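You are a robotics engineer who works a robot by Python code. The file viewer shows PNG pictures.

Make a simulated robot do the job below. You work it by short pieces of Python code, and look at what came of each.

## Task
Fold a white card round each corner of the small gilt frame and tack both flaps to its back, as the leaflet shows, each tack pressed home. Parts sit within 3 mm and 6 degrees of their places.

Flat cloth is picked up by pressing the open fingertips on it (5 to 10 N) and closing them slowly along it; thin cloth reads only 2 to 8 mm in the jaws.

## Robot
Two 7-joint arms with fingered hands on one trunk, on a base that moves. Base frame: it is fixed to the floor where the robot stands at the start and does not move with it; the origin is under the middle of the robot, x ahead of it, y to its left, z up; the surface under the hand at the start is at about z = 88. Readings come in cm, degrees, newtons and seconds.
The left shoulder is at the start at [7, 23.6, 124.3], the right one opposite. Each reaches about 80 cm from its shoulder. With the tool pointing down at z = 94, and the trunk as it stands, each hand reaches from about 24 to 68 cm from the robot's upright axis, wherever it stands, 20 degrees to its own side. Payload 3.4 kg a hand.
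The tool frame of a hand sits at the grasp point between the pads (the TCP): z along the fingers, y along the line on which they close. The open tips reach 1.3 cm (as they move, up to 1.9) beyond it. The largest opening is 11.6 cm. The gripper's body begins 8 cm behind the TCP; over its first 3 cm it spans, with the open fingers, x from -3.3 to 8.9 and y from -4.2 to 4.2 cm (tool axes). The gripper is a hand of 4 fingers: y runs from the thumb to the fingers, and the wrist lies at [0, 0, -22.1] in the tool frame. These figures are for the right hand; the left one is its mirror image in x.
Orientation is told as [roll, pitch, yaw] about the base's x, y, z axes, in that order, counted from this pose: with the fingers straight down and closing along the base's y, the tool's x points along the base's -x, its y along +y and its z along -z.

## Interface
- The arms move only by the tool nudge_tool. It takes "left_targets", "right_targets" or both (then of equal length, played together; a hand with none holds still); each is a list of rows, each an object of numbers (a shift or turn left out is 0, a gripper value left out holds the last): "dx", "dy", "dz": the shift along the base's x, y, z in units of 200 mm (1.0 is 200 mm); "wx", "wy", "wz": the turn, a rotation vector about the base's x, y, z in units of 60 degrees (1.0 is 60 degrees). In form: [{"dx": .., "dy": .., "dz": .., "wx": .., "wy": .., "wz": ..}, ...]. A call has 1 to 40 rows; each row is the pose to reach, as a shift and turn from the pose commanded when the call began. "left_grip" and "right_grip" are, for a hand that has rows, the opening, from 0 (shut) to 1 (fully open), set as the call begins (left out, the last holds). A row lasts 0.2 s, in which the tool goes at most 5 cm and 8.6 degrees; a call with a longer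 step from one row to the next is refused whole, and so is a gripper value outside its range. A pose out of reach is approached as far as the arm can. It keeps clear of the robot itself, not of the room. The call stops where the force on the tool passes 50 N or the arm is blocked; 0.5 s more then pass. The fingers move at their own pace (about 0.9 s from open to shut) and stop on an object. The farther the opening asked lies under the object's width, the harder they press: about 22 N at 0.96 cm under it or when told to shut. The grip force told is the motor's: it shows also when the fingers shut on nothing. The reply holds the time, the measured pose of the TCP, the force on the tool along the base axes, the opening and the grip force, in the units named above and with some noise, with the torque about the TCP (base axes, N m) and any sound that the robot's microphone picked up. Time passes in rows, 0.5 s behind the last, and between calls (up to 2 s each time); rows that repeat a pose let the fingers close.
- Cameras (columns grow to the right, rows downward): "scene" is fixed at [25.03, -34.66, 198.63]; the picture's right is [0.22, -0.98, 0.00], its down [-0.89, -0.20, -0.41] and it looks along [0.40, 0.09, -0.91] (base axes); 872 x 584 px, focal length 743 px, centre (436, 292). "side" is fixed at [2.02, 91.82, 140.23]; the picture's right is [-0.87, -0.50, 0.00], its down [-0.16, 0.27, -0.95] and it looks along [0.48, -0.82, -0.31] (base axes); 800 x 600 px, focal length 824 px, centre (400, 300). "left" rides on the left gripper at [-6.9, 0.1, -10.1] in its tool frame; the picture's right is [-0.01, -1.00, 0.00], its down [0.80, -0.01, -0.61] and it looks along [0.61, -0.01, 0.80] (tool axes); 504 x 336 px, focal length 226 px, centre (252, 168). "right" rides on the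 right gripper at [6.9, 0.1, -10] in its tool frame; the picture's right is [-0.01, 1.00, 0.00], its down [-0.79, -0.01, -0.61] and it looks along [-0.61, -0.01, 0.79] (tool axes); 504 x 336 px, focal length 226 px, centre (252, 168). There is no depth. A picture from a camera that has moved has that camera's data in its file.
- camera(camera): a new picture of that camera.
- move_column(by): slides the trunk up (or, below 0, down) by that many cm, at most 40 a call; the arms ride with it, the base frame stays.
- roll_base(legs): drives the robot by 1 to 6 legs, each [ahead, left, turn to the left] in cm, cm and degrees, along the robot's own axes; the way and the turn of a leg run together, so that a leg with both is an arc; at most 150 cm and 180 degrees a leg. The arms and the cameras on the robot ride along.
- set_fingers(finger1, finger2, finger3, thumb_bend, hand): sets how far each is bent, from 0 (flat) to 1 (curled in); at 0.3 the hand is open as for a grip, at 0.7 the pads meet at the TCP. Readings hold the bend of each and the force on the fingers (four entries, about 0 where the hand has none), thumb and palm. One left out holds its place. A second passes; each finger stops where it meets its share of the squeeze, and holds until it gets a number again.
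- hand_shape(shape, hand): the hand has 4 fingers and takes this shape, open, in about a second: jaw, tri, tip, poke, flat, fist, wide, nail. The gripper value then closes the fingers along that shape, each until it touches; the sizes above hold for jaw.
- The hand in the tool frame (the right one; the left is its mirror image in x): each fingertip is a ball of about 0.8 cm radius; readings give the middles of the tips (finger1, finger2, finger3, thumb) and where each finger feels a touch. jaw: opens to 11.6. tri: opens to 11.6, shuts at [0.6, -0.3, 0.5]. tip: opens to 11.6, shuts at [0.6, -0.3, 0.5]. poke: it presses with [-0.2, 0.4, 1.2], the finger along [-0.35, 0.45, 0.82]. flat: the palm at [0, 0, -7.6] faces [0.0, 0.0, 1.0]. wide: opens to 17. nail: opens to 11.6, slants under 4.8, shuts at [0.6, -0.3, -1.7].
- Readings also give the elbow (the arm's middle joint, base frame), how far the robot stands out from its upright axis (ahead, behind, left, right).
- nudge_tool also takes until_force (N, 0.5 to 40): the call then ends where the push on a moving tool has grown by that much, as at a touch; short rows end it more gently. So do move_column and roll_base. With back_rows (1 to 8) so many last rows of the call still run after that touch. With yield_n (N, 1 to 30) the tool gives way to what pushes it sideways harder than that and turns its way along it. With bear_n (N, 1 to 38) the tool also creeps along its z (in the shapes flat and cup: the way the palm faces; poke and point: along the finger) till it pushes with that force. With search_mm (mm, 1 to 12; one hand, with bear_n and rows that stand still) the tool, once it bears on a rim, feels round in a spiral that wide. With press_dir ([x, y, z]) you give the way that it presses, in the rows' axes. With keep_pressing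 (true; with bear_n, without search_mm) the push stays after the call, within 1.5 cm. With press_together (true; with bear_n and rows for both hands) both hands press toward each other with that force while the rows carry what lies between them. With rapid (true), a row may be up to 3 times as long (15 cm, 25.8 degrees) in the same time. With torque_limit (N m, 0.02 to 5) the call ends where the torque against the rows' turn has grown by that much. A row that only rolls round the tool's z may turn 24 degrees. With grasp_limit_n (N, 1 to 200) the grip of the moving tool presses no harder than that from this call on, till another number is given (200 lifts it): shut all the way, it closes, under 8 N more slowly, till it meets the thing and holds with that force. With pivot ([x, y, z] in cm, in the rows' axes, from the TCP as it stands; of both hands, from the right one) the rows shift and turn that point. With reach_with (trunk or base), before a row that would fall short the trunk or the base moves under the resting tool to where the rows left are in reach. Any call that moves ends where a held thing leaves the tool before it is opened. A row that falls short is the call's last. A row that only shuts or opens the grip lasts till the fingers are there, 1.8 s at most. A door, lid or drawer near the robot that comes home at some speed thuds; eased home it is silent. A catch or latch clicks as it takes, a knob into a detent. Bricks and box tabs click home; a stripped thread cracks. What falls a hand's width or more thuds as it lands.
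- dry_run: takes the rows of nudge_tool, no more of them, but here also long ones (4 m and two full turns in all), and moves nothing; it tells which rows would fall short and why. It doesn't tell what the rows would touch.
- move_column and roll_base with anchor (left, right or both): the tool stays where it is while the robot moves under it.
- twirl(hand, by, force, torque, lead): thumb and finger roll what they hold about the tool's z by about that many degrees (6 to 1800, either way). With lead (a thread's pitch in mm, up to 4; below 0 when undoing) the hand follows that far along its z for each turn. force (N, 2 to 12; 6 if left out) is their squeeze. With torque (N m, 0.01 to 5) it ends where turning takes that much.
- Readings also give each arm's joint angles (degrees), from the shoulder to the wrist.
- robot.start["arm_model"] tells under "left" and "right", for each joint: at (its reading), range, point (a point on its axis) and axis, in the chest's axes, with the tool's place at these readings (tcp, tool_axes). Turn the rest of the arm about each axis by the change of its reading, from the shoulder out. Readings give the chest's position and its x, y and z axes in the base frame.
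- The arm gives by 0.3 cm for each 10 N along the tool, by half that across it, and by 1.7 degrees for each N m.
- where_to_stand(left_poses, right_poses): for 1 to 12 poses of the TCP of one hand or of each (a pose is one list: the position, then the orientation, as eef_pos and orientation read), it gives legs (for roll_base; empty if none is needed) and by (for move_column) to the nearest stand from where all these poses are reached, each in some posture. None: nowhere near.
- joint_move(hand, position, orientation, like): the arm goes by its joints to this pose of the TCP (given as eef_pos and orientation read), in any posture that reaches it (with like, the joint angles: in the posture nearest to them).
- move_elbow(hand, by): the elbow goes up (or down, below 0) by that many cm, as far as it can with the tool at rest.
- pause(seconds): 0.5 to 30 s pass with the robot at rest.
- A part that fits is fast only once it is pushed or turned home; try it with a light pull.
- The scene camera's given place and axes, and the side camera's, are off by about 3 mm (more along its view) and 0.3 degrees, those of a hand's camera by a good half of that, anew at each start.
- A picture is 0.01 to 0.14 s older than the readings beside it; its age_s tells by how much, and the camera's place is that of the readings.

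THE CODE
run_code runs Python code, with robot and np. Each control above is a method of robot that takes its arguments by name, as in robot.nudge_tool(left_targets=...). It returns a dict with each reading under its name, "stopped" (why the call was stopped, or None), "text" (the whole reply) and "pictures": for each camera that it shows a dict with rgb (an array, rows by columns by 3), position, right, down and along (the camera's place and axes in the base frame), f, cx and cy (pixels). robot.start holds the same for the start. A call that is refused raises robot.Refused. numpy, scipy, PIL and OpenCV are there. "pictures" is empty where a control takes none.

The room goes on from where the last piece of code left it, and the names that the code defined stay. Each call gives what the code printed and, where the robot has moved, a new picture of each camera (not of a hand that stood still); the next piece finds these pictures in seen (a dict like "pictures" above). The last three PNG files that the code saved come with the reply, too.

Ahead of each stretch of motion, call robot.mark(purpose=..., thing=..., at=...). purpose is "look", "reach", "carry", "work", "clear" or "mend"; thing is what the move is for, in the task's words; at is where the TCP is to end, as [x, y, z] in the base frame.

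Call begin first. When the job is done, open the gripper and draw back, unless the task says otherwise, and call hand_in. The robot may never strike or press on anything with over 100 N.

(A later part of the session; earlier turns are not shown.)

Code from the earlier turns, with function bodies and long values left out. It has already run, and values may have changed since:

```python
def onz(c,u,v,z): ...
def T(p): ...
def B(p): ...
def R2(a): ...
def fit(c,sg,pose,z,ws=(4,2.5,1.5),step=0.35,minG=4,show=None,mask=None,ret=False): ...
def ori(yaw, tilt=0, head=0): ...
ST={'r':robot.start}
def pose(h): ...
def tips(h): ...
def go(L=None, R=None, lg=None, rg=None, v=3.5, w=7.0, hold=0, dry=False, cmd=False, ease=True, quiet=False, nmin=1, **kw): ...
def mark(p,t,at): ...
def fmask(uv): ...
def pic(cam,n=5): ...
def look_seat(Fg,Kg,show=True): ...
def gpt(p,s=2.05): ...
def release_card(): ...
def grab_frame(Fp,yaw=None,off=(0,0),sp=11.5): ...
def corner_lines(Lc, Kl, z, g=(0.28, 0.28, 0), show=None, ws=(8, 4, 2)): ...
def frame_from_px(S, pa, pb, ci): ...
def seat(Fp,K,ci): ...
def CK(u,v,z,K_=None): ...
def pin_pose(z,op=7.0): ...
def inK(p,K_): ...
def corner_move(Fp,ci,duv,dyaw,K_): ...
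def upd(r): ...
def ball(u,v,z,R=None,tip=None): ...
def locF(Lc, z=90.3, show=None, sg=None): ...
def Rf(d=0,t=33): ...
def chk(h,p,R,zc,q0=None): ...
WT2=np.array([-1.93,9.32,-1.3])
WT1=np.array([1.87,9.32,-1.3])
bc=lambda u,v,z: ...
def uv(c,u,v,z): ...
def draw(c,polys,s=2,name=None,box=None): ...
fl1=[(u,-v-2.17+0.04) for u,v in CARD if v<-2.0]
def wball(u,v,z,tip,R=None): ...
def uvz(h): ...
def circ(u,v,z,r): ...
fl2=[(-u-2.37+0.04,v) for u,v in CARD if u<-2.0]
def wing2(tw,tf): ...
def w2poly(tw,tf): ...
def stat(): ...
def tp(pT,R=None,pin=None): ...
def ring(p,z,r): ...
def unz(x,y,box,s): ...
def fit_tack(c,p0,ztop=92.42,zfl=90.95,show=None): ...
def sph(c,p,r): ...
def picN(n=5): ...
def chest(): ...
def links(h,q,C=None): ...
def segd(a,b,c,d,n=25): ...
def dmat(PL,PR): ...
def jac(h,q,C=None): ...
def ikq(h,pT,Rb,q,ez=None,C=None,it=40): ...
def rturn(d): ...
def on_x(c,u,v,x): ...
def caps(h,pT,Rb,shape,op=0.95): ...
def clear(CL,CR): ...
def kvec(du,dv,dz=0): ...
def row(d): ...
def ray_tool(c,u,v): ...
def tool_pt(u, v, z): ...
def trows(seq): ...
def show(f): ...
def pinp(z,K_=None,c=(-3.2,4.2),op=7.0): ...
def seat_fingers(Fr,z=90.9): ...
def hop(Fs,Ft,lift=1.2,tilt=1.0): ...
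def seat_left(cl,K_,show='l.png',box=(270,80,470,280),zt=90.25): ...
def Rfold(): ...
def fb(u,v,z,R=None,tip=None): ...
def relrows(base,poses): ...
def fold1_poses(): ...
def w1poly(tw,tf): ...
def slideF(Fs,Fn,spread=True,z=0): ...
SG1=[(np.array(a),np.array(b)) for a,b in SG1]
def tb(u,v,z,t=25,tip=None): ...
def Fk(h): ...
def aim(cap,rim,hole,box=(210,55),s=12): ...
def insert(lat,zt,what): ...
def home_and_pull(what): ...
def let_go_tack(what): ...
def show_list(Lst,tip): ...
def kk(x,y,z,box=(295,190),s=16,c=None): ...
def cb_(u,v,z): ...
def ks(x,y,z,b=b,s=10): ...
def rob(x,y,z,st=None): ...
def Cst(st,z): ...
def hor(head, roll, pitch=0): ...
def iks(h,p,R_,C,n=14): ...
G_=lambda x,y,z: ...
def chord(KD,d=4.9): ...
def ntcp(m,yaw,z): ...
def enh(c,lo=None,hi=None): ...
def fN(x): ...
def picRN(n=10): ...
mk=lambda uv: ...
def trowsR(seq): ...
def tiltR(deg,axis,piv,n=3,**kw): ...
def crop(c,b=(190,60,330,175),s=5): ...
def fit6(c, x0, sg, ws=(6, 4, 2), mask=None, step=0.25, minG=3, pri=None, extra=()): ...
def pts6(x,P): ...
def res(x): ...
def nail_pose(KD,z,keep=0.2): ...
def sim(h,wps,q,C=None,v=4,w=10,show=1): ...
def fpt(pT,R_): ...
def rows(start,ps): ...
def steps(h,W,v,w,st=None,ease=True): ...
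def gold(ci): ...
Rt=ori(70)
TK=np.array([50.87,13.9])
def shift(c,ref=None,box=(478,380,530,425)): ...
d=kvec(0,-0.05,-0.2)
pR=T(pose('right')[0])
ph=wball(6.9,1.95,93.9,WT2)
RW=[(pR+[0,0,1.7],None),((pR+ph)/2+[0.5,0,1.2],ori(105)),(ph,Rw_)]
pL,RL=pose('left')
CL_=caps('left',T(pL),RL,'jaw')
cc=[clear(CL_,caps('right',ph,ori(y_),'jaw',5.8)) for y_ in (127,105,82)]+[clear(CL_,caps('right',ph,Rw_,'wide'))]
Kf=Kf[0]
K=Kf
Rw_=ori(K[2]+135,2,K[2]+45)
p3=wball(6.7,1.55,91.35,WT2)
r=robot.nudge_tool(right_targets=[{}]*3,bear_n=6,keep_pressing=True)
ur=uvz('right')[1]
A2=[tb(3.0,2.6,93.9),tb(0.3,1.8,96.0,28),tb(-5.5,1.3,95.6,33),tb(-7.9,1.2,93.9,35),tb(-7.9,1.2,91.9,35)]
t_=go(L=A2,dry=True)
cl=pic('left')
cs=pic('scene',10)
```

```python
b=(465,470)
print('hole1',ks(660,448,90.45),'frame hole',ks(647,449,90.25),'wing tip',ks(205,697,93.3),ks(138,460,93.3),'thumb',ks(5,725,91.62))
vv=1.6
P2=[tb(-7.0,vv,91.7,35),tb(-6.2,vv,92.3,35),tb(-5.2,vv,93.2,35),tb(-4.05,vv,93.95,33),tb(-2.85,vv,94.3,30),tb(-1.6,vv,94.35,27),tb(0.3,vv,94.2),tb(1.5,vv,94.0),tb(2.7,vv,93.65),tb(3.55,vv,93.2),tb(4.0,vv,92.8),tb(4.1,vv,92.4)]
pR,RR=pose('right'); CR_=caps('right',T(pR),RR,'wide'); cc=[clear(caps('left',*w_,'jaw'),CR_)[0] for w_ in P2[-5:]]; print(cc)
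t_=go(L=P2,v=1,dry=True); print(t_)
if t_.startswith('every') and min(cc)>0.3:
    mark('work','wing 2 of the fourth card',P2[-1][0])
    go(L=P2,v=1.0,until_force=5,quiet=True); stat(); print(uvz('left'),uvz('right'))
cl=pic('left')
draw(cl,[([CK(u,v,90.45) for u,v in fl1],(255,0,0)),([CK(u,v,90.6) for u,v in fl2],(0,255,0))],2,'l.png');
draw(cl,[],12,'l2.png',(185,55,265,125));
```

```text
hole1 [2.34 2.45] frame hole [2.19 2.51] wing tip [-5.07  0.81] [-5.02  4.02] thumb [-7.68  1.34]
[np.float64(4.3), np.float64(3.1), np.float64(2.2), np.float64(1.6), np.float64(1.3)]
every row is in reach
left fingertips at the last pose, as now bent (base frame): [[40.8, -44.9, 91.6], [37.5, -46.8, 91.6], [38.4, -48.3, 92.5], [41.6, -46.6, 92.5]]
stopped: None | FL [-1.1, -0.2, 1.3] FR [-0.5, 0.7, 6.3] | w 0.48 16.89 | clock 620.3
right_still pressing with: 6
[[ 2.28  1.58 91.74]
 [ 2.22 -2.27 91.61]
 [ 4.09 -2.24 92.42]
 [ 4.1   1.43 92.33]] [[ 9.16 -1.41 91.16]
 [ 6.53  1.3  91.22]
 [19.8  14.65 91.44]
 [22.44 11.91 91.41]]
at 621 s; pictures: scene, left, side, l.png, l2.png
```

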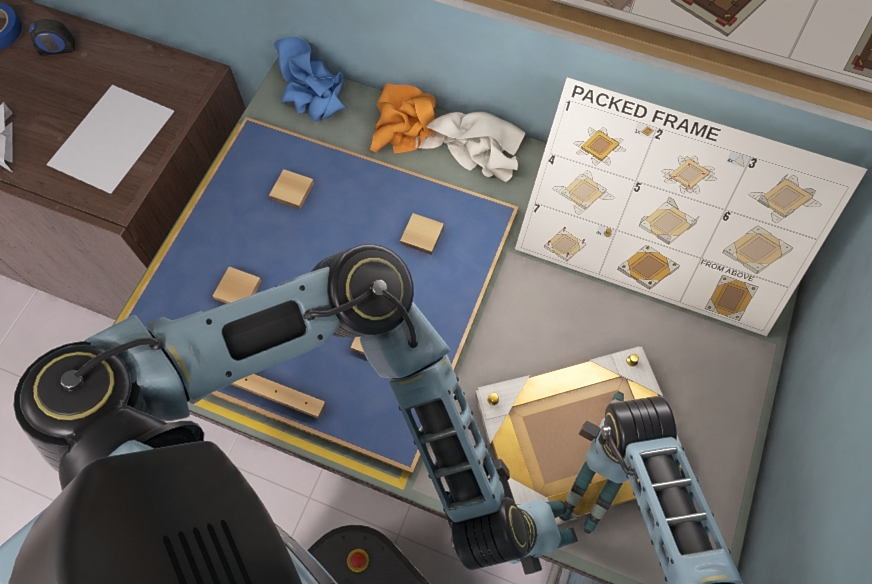

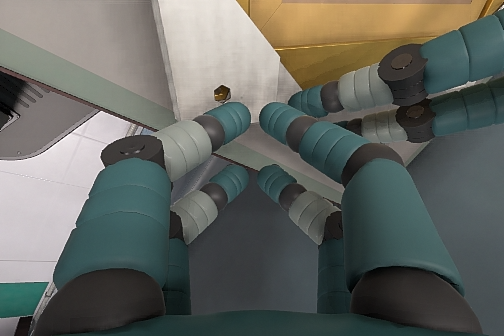

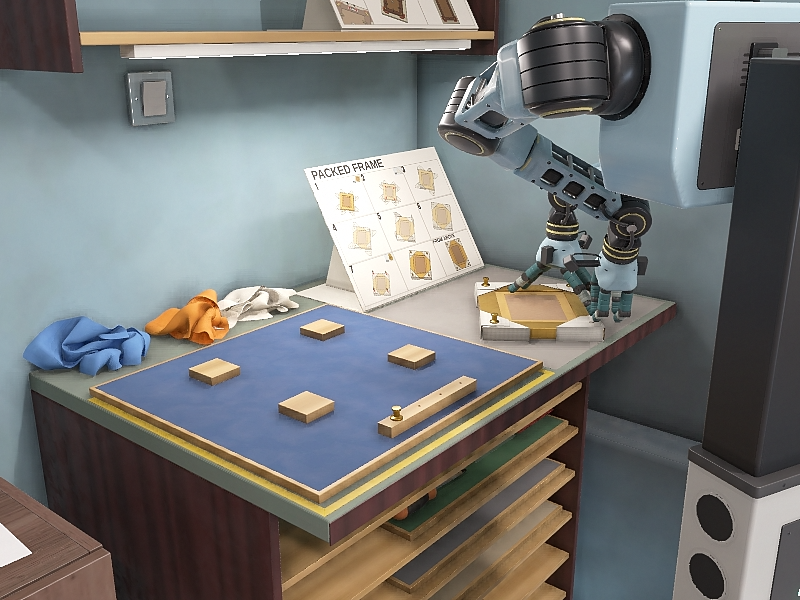

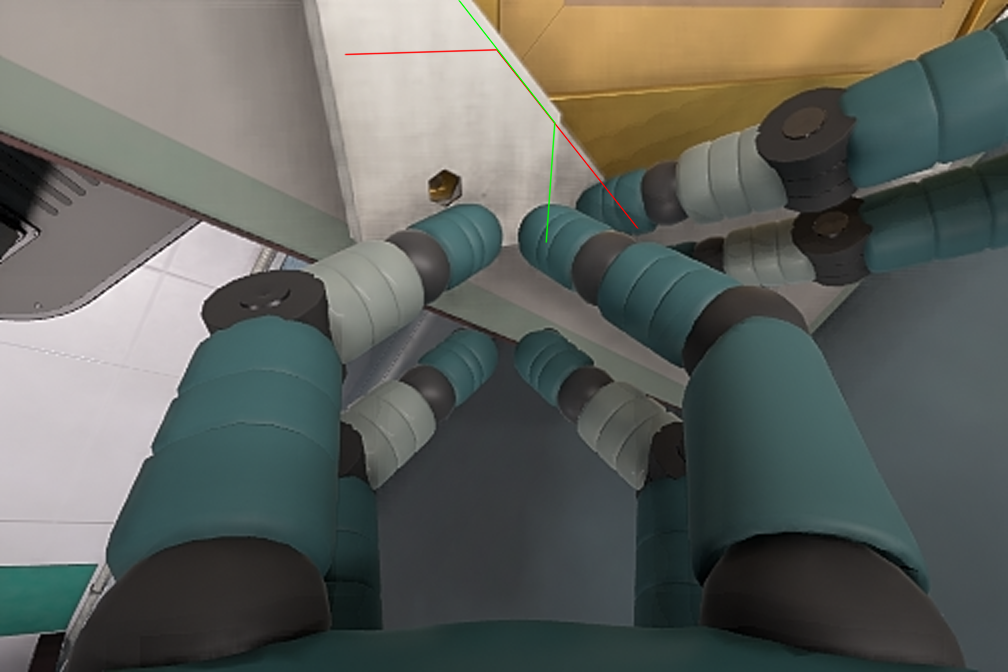

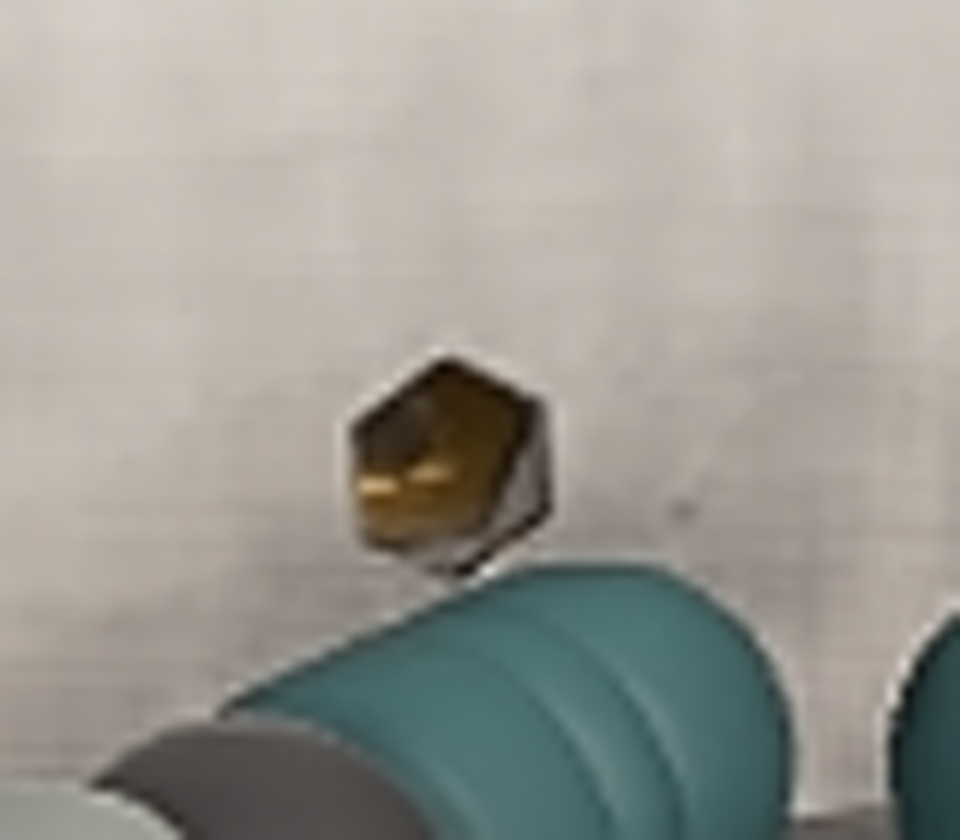

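```python
for z in (90.1,90.2,90.3): print('frame hole',z,inK(onz(cl,*unz(392,435,(185,55),12),z),K).round(2))
for z in (90.6,90.7,90.8): print('flap hole',z,inK(onz(cl,*unz(451,466,(185,55),12),z),K).round(2))
Rp=ori(K[2]+92,2.5,K[2]+2); Rm=ori(K[2]+112,3,K[2]+22)
RW=[(wball(6.7,1.5,92.1,WT2),Rw_),(wball(8.2,3.4,92.7,WT1,Rm),Rm),(wball(6.6,5.7,92.6,WT1,ori(K[2]+96,3,K[2]+6)),ori(K[2]+96,3,K[2]+6)),(wball(4.3,6.3,92.4,WT1,Rp),Rp),(wball(2.2,6.45,92.1,WT1,Rp),Rp),(wball(2.0,6.45,91.55,WT1,Rp),Rp)]
pL,RL=pose('left'); CL_=caps('left',T(pL),RL,'jaw'); q=np.array(ST['r']['right_joint angles']); PL,_=links('left',ST['r']['left_joint angles'])
ok=True
for p,R_ in RW:
    q,P_,e=ikq('right',p,R_,q); c_=clear(CL_,caps('right',p,R_,'wide')); print(p.round(1),P_[3].round(1),dmat(PL,P_).min().round(1),c_); ok&=c_[0]>0.6
    print('   tips',[np.r_[inK(B(p)+R_@np.array(t),K)[:2],(B(p)+R_@np.array(t))[2]].round(1).tolist() for t in ST['r']['right_fingertips']])
t_=go(R=RW,v=1.6,dry=True); print(t_)
```

```text
frame hole 90.1 [ 2.1   2.37 90.1 ]
frame hole 90.2 [ 2.07  2.41 90.2 ]
frame hole 90.3 [ 2.04  2.44 90.3 ]
flap hole 90.6 [ 2.19  2.38 90.6 ]
flap hole 90.7 [ 2.16  2.42 90.7 ]
flap hole 90.8 [ 2.13  2.46 90.8 ]
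[ 58.8 -45.   91.1] [ 32.5 -56.9 124.8] 16.6 (np.float64(1.0), 'f', 'f')
   tips [[9.4, -1.3, 92.1], [6.7, 1.4, 92.2], [20.0, 14.8, 92.8], [22.6, 12.0, 92.8]]
[ 61.3 -45.   91.9] [ 33.9 -55.4 124.6] 18.6 (np.float64(2.5), 'f', 'f')
   tips [[8.1, 3.3, 92.7], [6.8, 6.9, 92.8], [24.2, 13.9, 93.7], [25.5, 10.4, 93.7]]
[ 60.9 -44.7  91.8] [ 33.8 -55.3 124.3] 18.2 (np.float64(3.0), 'f', 'f')
   tips [[6.5, 5.7, 92.6], [6.2, 9.4, 92.7], [24.9, 11.4, 93.6], [25.2, 7.6, 93.6]]
[ 59.6 -43.1  91.5] [ 33.4 -55.4 123.9] 16.4 (np.float64(2.8), 'f', 'f')
   tips [[4.2, 6.3, 92.4], [4.1, 10.0, 92.5], [22.9, 10.7, 93.2], [23.0, 6.9, 93.2]]
[ 58.4 -41.3  91.2] [ 33.2 -55.4 123.6] 14.8 (np.float64(2.5), 'f', 'f')
   tips [[2.1, 6.4, 92.1], [2.0, 10.2, 92.2], [20.8, 10.9, 92.9], [20.9, 7.1, 92.9]]
[ 58.3 -41.1  90.7] [ 33.2 -55.2 123.3] 14.6 (np.float64(2.6), 'f', 'f')
   tips [[1.9, 6.4, 91.6], [1.8, 10.2, 91.6], [20.6, 10.9, 92.4], [20.7, 7.1, 92.4]]
every row is in reach
right fingertips at the last pose, as now bent (base frame): [[45.1, -42.5, 91.1], [48.3, -40.4, 91.2], [58.0, -56.6, 92.3], [54.7, -58.6, 92.4]]
at 621 s; pictures: scene, side
```

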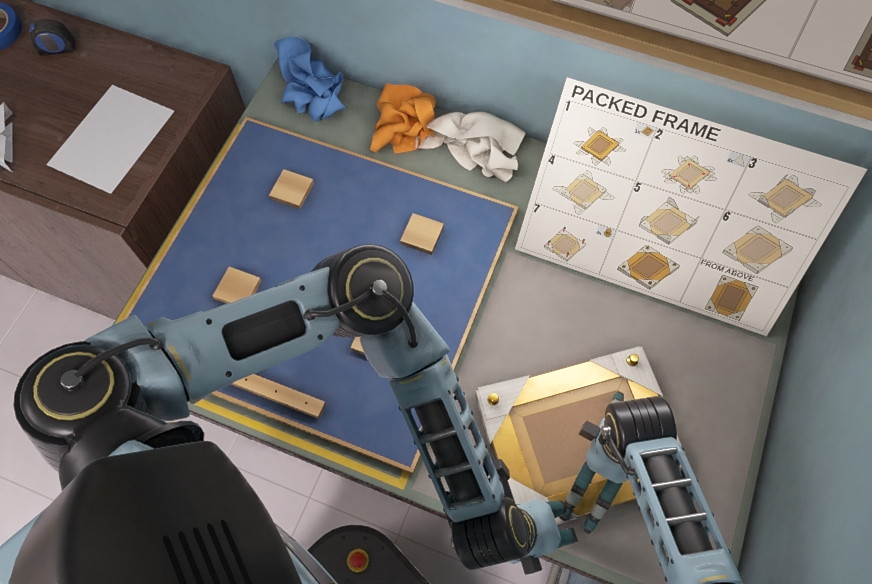

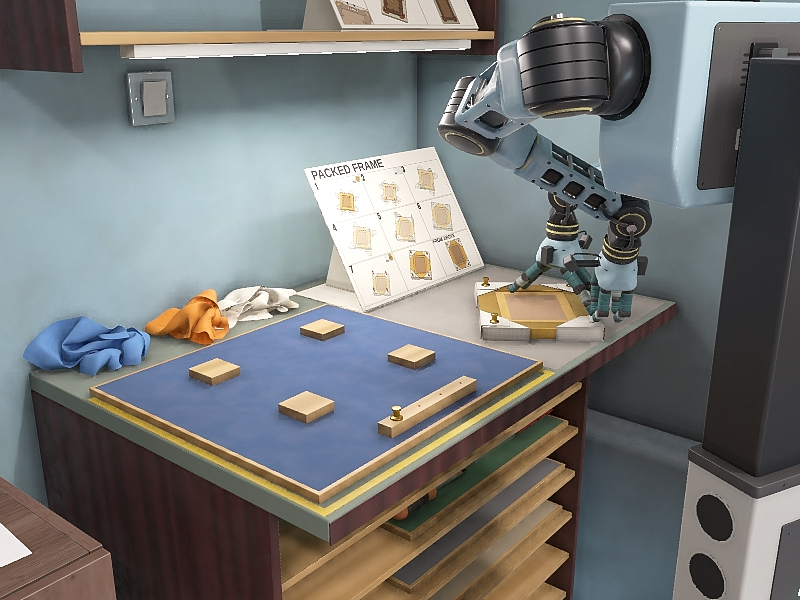

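```python
mark('work','flap 2 of the fourth card',T(pose('left')[0]))
r=robot.nudge_tool(left_targets=[{}]*2,bear_n=5,press_dir=[0,0,-1],keep_pressing=True); upd(r); stat()
if ok and t_.startswith('every'):
    mark('work','flap 2 of the fourth card',RW[-1][0])
    go(R=RW,v=1.6,quiet=True); stat(); print(uvz('right'))
    if ST['r']['stopped'] is None:
        r=robot.nudge_tool(right_targets=[row(kvec(x,0)) for x in (0.06,0.12,0.16,0.16)],bear_n=6.5,keep_pressing=True); upd(r); stat(); print(uvz('right'),r.get('right_touch'))
print(Fk('right'),Fk('left'))
cl=pic('left'); draw(cl,[],12,'l.png',(185,55,265,125)); print(shift(pic('scene')))
LW=[tb(3.5,1.2,94.0),(np.array([42.5,-36,96.5]),ori(46,17,K[2])),(np.array([47.0,-22,96.5]),ori(60,6,K[2])),(tp([53.5,-6,95]),Rt),(tp([52.6,10,94.2]),Rt),(tp([*TK,93.8]),Rt)]
print(go(L=LW+[(tp([*TK,91.7]),Rt)],v=3.0,dry=True))
```

```text
stopped: None | FL [-0.1, 0.1, 2.4] FR [-1.8, 0.3, 6.3] | w 0.42 16.9 | clock 621.7
left_still pressing with: 5
right_still pressing with: 6
stopped: None | FL [0.2, -0.3, 7.1] FR [1.7, -0.9, 1.3] | w 0.43 16.9 | clock 624.8
left_still pressing with: 5
[[ 1.96  6.53 91.45]
 [ 1.85 10.29 91.28]
 [20.7  11.07 92.46]
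 [20.78  7.26 92.43]]
stopped: None | FL [0.5, -0.6, 4.6] FR [-0.4, -0.3, 5.8] | w 0.46 16.9 | clock 626.2
left_still pressing with: 5
right_still pressing with: 6.5
[[ 1.91  6.61 91.2 ]
 [ 1.89 10.39 91.04]
 [20.75 11.07 92.08]
 [20.81  7.26 92.07]] [[1.86, 9.43, -0.89], None, None, None]
[ 0.1 -0.5  5.8] [0.8 0.2 4.6]
[0.07 0.07]
every row is in reach
left fingertips at the last pose, as now bent (base frame): [[51.4, 6.5, 91.5], [49.6, 3.1, 91.5], [51.4, 2.1, 91.5], [53.2, 5.4, 91.5]]
at 626 s; pictures: scene, right, side, l.png
```

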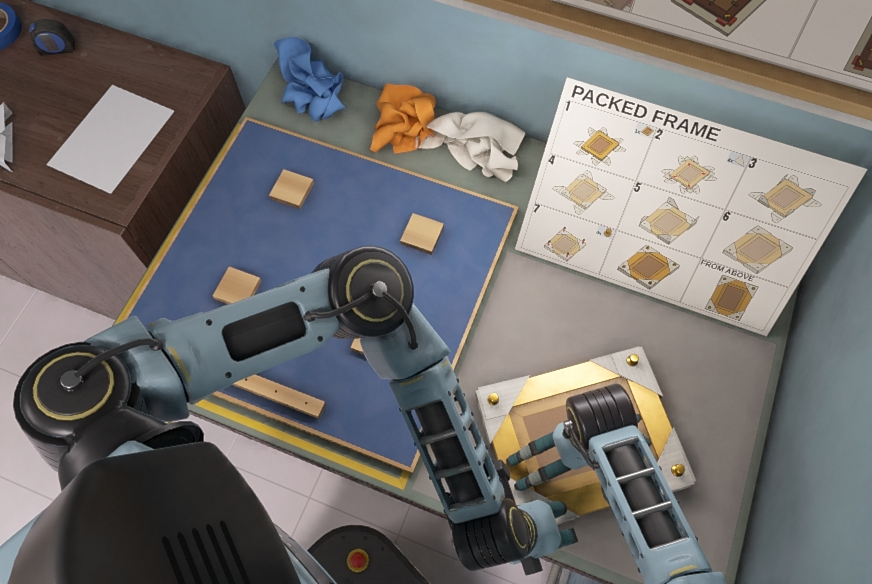

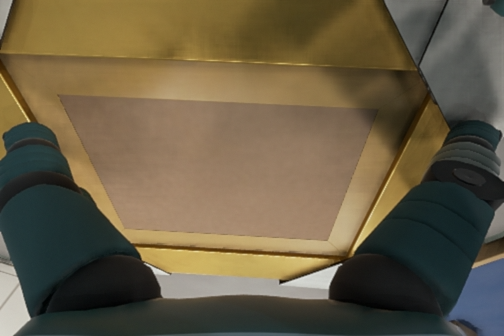

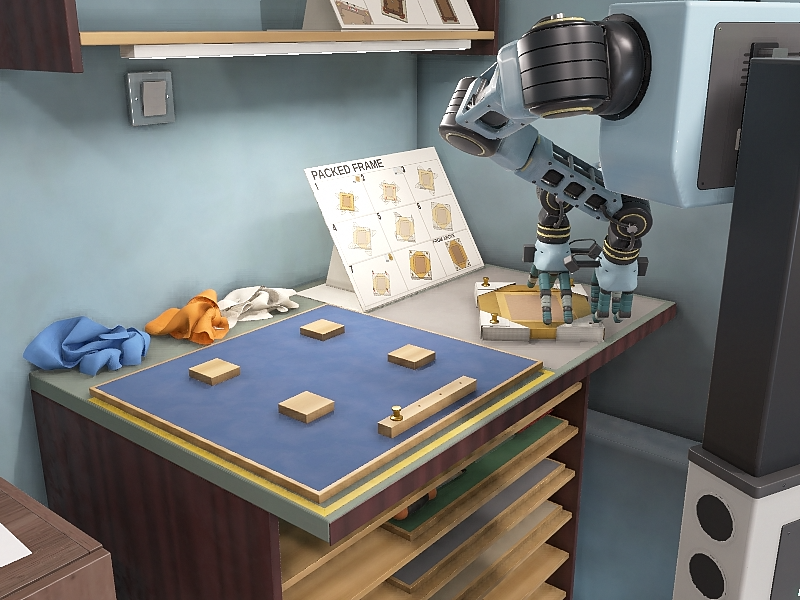

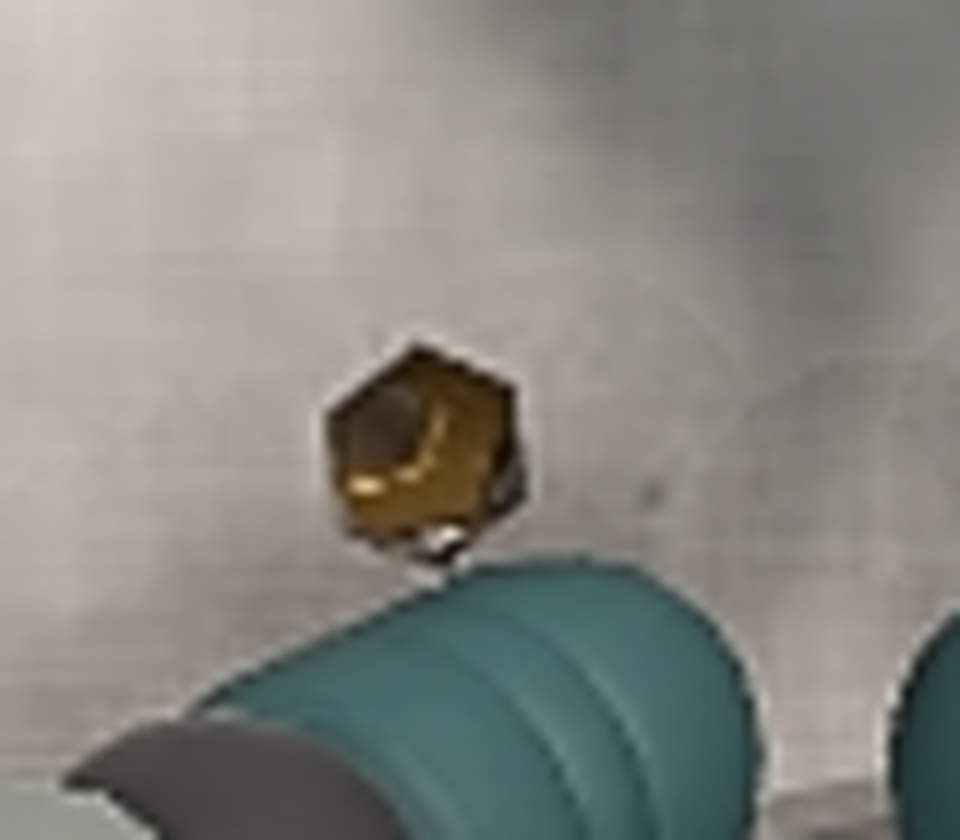

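```python
mark('reach','fourth tack',tp([*TK,91.7]))
go(L=LW,lg=2.2,v=3.0,hold=1,quiet=True); stat(); print(T(pose('left')[0])-LW[-1][0],uvz('right')[0],ST['r']['left_joint angles'])
cn=picN(); print(fit_tack(cn,TK,show='l.png'))
cs=pic('scene',10); draw(cs,[],12,'s.png',(500,480,580,550)); print(shift(cs))
```

```text
stopped: None | FL [-0.1, 0.3, -1.1] FR [-0.8, 1.7, 7.8] | w 2.21 16.89 | clock 632.2
right_still pressing with: 6.5
[-0.21 -0.07 -0.23] [ 1.89  6.86 91.29] [69.1, 110.0, -124.8, 137.0, -131.5, 50.3, 44.7]
[array([50.84, 13.96,  0.69]), array([50.8 , 13.91,  0.86])]
[ 0.3  -0.21]
at 632 s; pictures: scene, left, side, l.png, s.png
```

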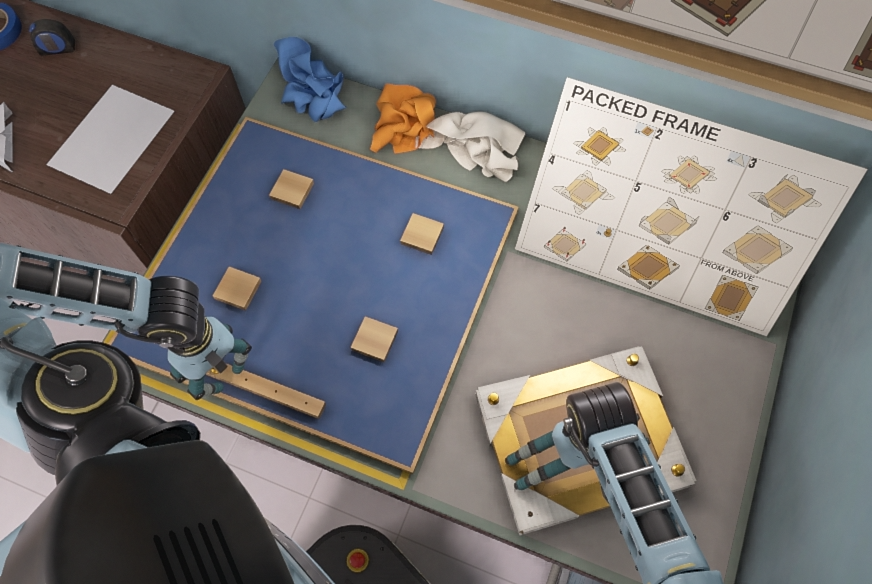

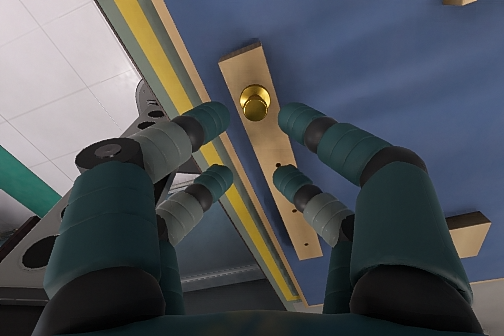

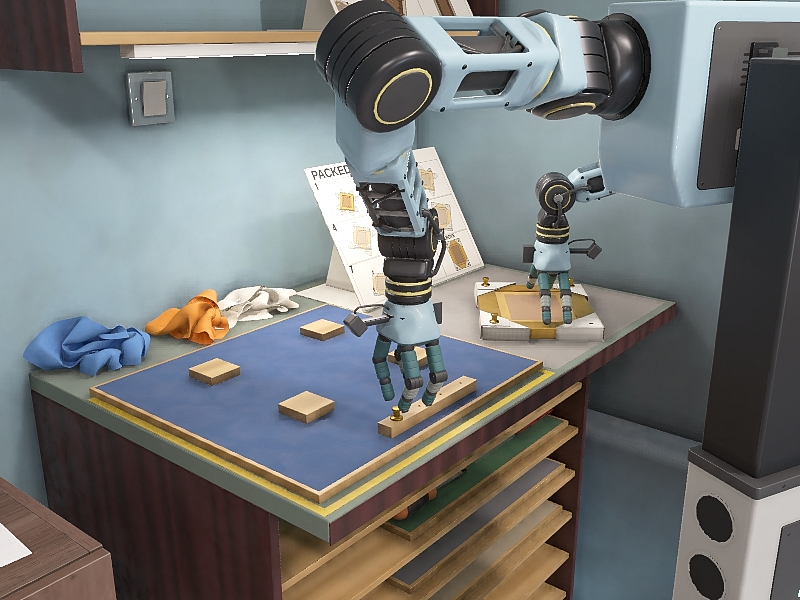

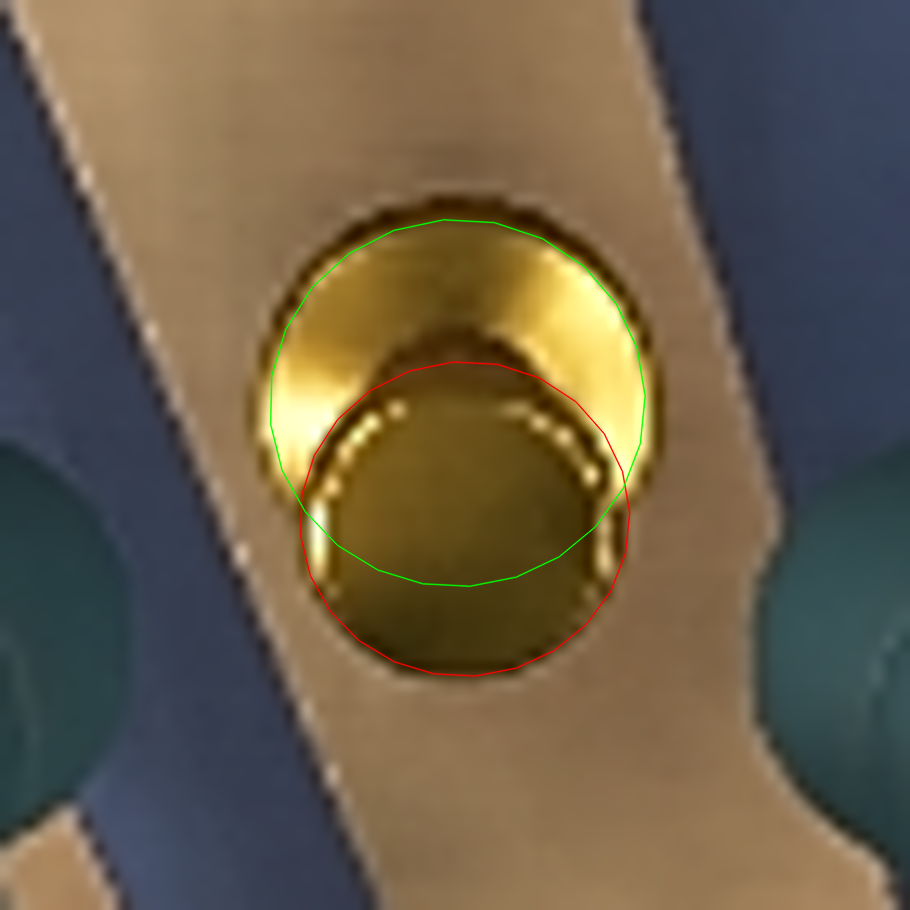

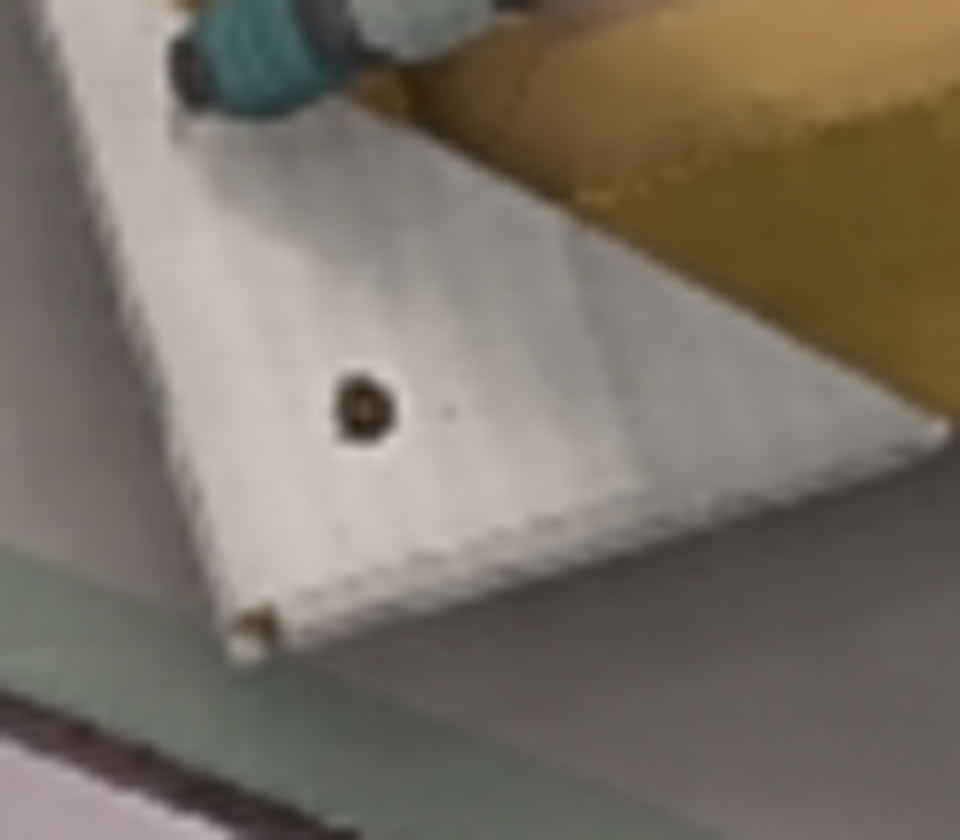

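```python
TK=np.array([50.84,13.94])
go(L=[(tp([*TK,92.7]),Rt),(tp([*TK,91.78]),Rt)],v=1.0,quiet=True); stat()
cn=picN(3); tt=tips('left'); f_=fit_tack(cn,TK); print(f_,(tt[0]+tt[3])/2)
off=(f_[0][:2]+f_[1][:2])/2-((tt[0]+tt[3])/2)[:2]; print('offset',off, R2(-70)@off)
pR,RR=pose('right'); CR_=caps('right',T(pR),RR,'wide'); PR,_=links('right',ST['r']['right_joint angles'])
cs=pic('scene',10); print('hole',ks(366,408,90.65,(500,480),12),uvz('right')[0])
draw(cn,[],9,'l.png',(195,75,315,165));
Hh=CK(2.15,2.95,95.0); Ri=ori(26); p=T(pose('left')[0])
LW=[(p+[0,0,1.4],Rt),(p+[0.5,-0.5,2.1],Rt),(np.array([53.2,2,95.0]),Rt),(np.array([52.0,-9,95.8]),ori(60)),(np.array([43.8,-27,96.8]),ori(35)),(tp(CK(0.5,2.0,95.6),Ri),Ri),(tp(Hh,Ri),Ri)]
t_=go(L=LW+[(tp(np.r_[Hh[:2],91.0],Ri),Ri)],v=3.0,dry=True); print(t_)
for w_ in LW[4:]+[(tp(np.r_[Hh[:2],91.4],Ri),Ri)]: print(clear(caps('left',*w_,'jaw'),CR_))
```

```text
stopped: None | FL [0.1, 0.0, -0.4] FR [0.2, 0.0, 6.0] | w 2.21 16.88 | clock 633.4
right_still pressing with: 6.5
[array([50.93, 14.2 ,  0.6 ]), array([50.8 , 13.89,  0.87])] [50.93 13.88 91.7 ]
offset [-0.06  0.16] [0.13 0.12]
hole [2.28 2.56] [ 1.95  6.8  91.39]
every row is in reach
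left fingertips at the last pose, as now bent (base frame): [[41.4, -42.4, 91.1], [37.8, -43.5, 91.1], [38.9, -47.2, 91.1], [42.4, -46.1, 91.1]]
(np.float64(8.4), 'f', 'f')
(np.float64(3.1), 'f', 'cam')
(np.float64(1.7), 'f', 'cam')
(np.float64(1.6), 'cam', 'palm')
at 633 s; pictures: scene, left, side, l.png
```

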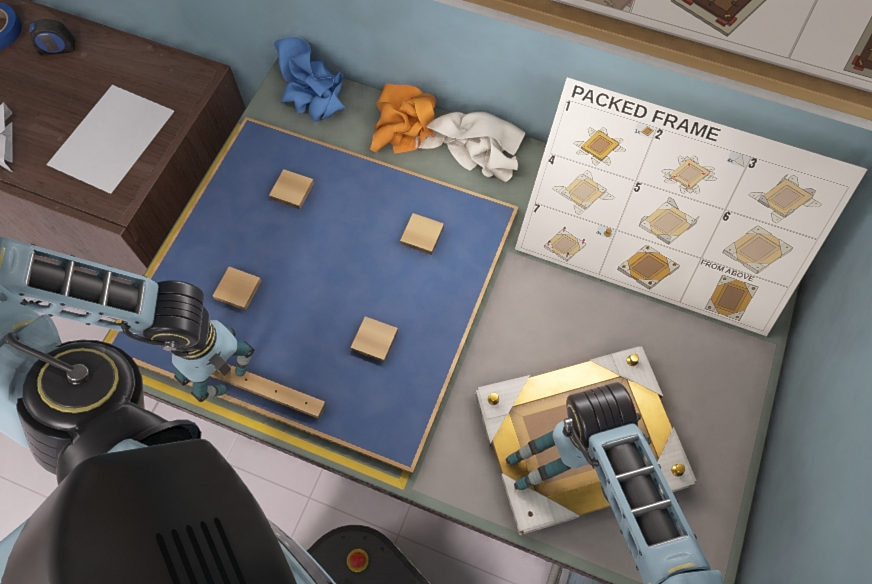

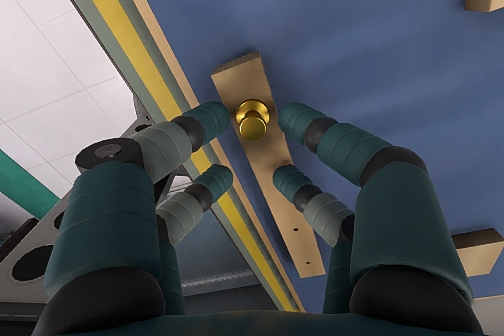

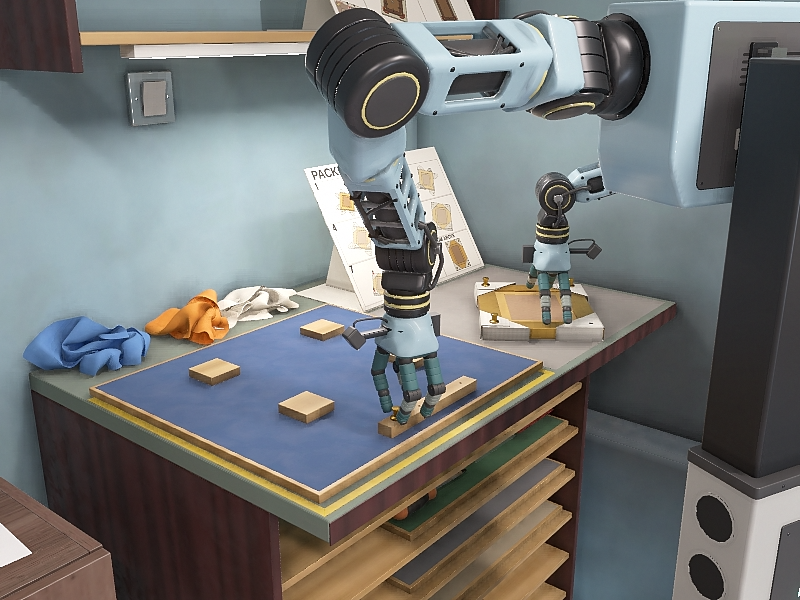

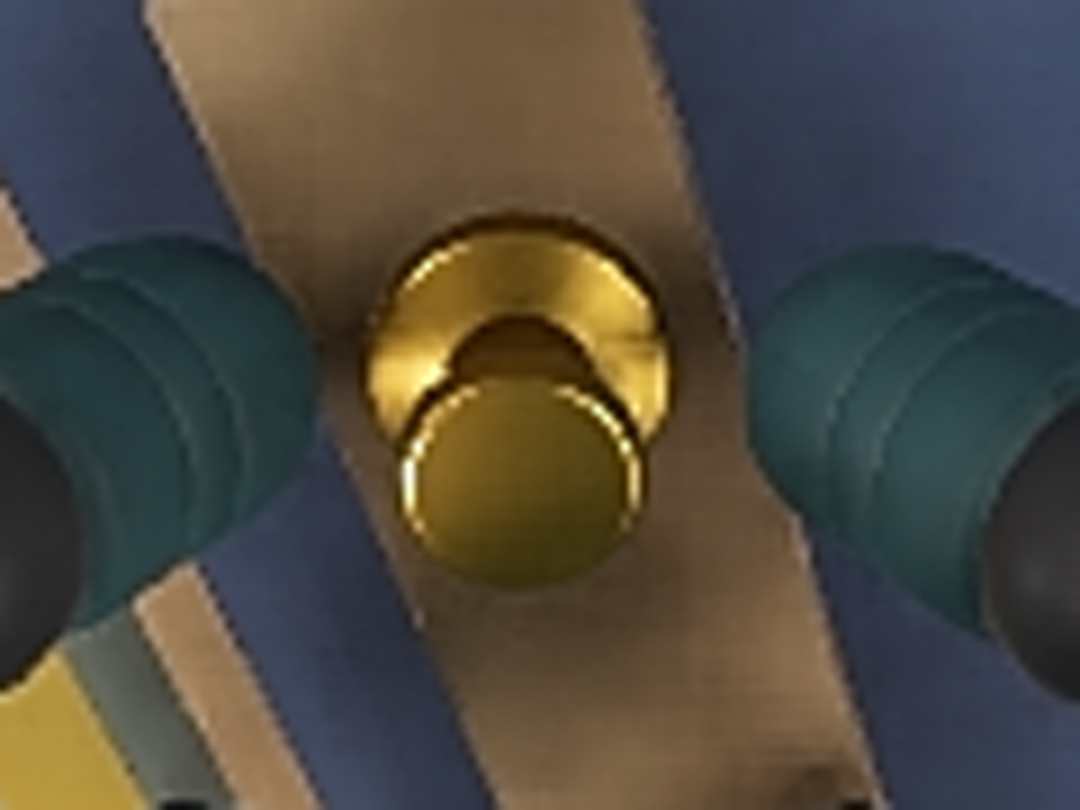

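```python
mark('reach','fourth tack',p)
r=robot.nudge_tool(left_targets=[{}]*2,left_grip=0,grasp_limit_n=12); upd(r); stat(); print(r['left_finger forces'],r['left_fingertips'],r.get('left_touch'))
if r['left_finger forces'][0]>5:
    mark('carry','fourth tack',LW[-1][0])
    go(L=LW,v=3.0,hold=1,quiet=True); stat(); print(uvz('right')[0],ST['r']['left_orientation'],ST['r']['left_fingertips'],ST['r']['left_eef_pos'])
    cn=picN(10); draw(cn,[],12,'l.png',(210,55,300,145));
```

```text
stopped: None | FL [0.0, -0.4, -0.9] FR [-0.6, -0.6, 5.1] | w 0.42 16.88 | clock 635.1
right_still pressing with: 6.5
[6.9, 0.0, 0.0, 0.1, 6.6, 0.0] [[-1.87, 1.13, 0.49], [1.89, 0.63, 0.4], [1.9, -0.66, 0.35], [-1.8, -0.94, 0.41]] [[-1.59, 0.67, 0.35], None, None, [-1.73, -0.5, 0.32]]
stopped: None | FL [-0.4, 0.3, 1.1] FR [0.6, 2.0, 7.9] | w 0.31 16.87 | clock 640.8
right_still pressing with: 6.5
[ 2.07  6.61 91.25] [-0.2, -0.1, 17.3] [[-1.89, 0.99, 0.37], [1.92, 0.59, 0.31], [1.9, -0.66, 0.35], [-1.77, -0.96, 0.53]] [40.17, -44.84, 95.6]
at 641 s; pictures: scene, left, side, l.png
```

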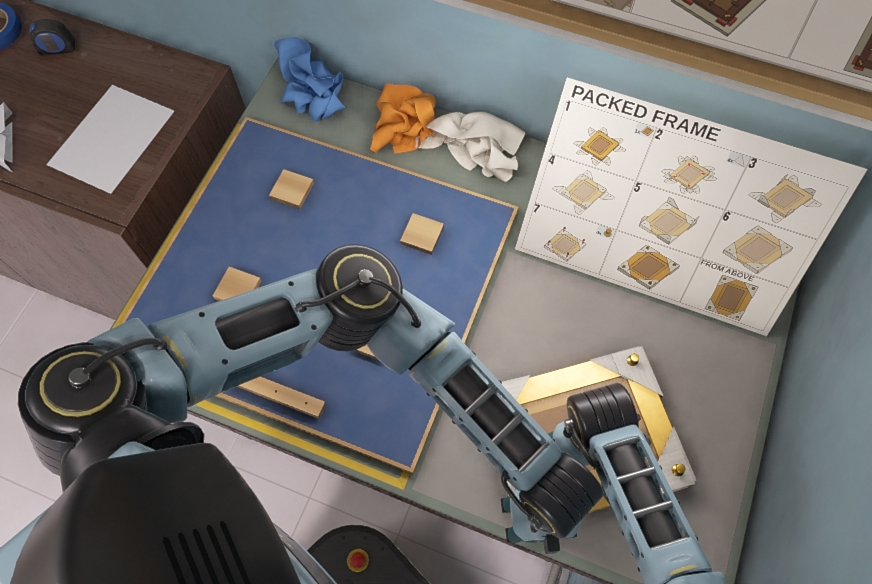

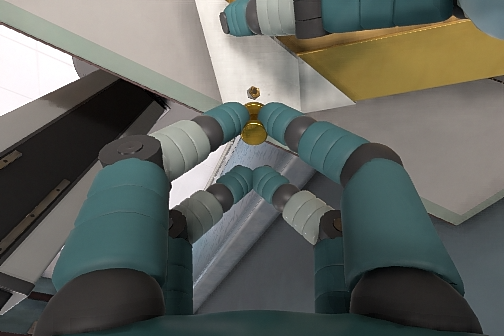

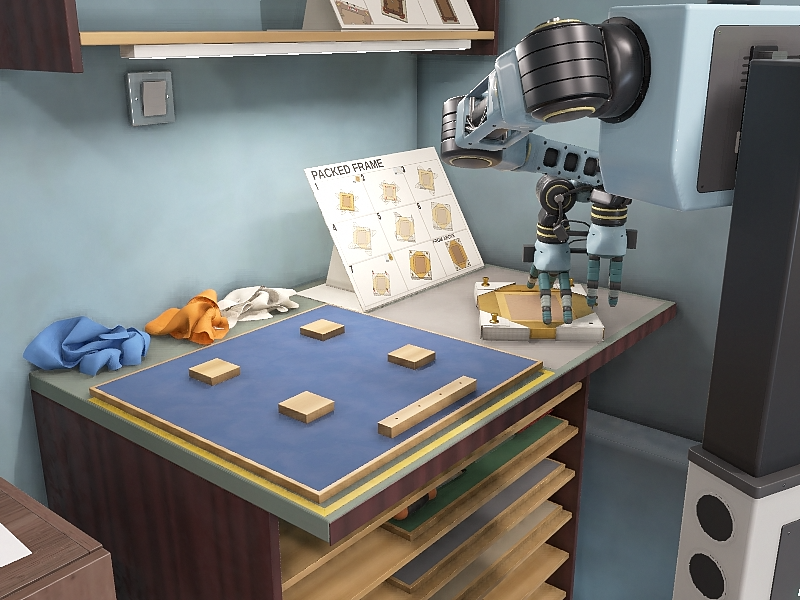

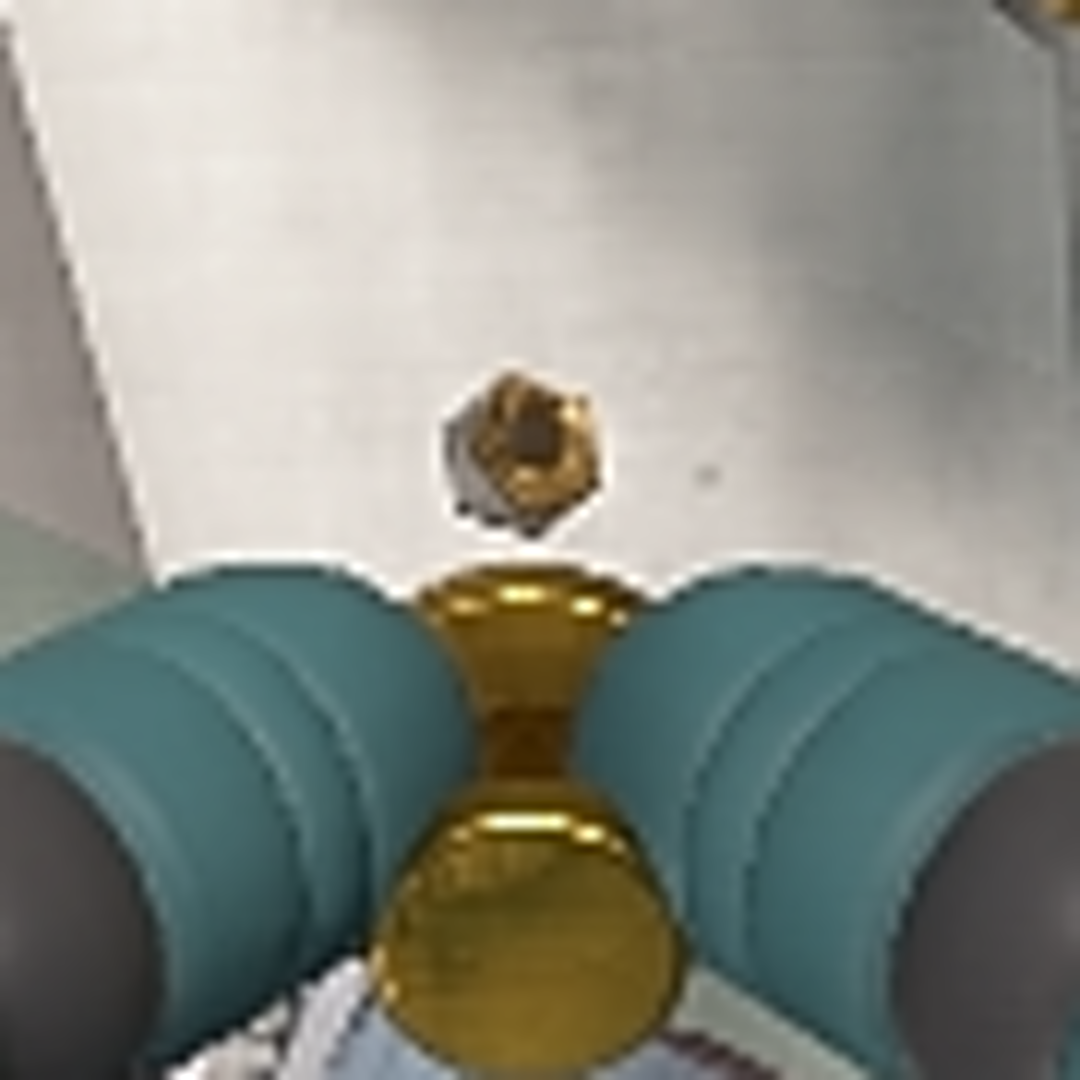

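```python
lat,zt=aim((530,950),(530,562),(533,432)); print(lat,zt)
l2=lat+[0.1,0,0]; dz=zt-94.1
mark('carry','fourth tack',T(pose('left')[0]+pose('left')[1]@(l2+[0,0,dz])))
r=robot.nudge_tool(left_targets=trows([l2*0.5+[0,0,dz*0.35],l2*0.9+[0,0,dz*0.75],l2+[0,0,dz]])); upd(r); stat(); print(r['left_eef_pos'],r['left_fingertips'])
cn=picN(10); draw(cn,[],16,'l.png',(225,75,289,150));
cd=pic('side',30); draw(cd,[],30,'d.png',(576,305,608,331));
```

```text
cap [-1.5   0.01 -0.4 ] flange [-1.63  0.02  1.15] tip [-1.76  0.03  2.55] hole [-1.6  -0.03  5.55]
[ 0.15 -0.06  0.  ] 95.6
stopped: None | FL [-0.8, -1.0, 0.4] FR [0.1, 1.4, 4.9] | w 0.28 16.86 | clock 641.8
right_still pressing with: 6.5
[39.91, -44.88, 94.21] [[-1.89, 0.99, 0.37], [1.92, 0.59, 0.31], [1.9, -0.66, 0.35], [-1.77, -0.96, 0.53]]
at 642 s; pictures: scene, left, side, l.png, d.png
```

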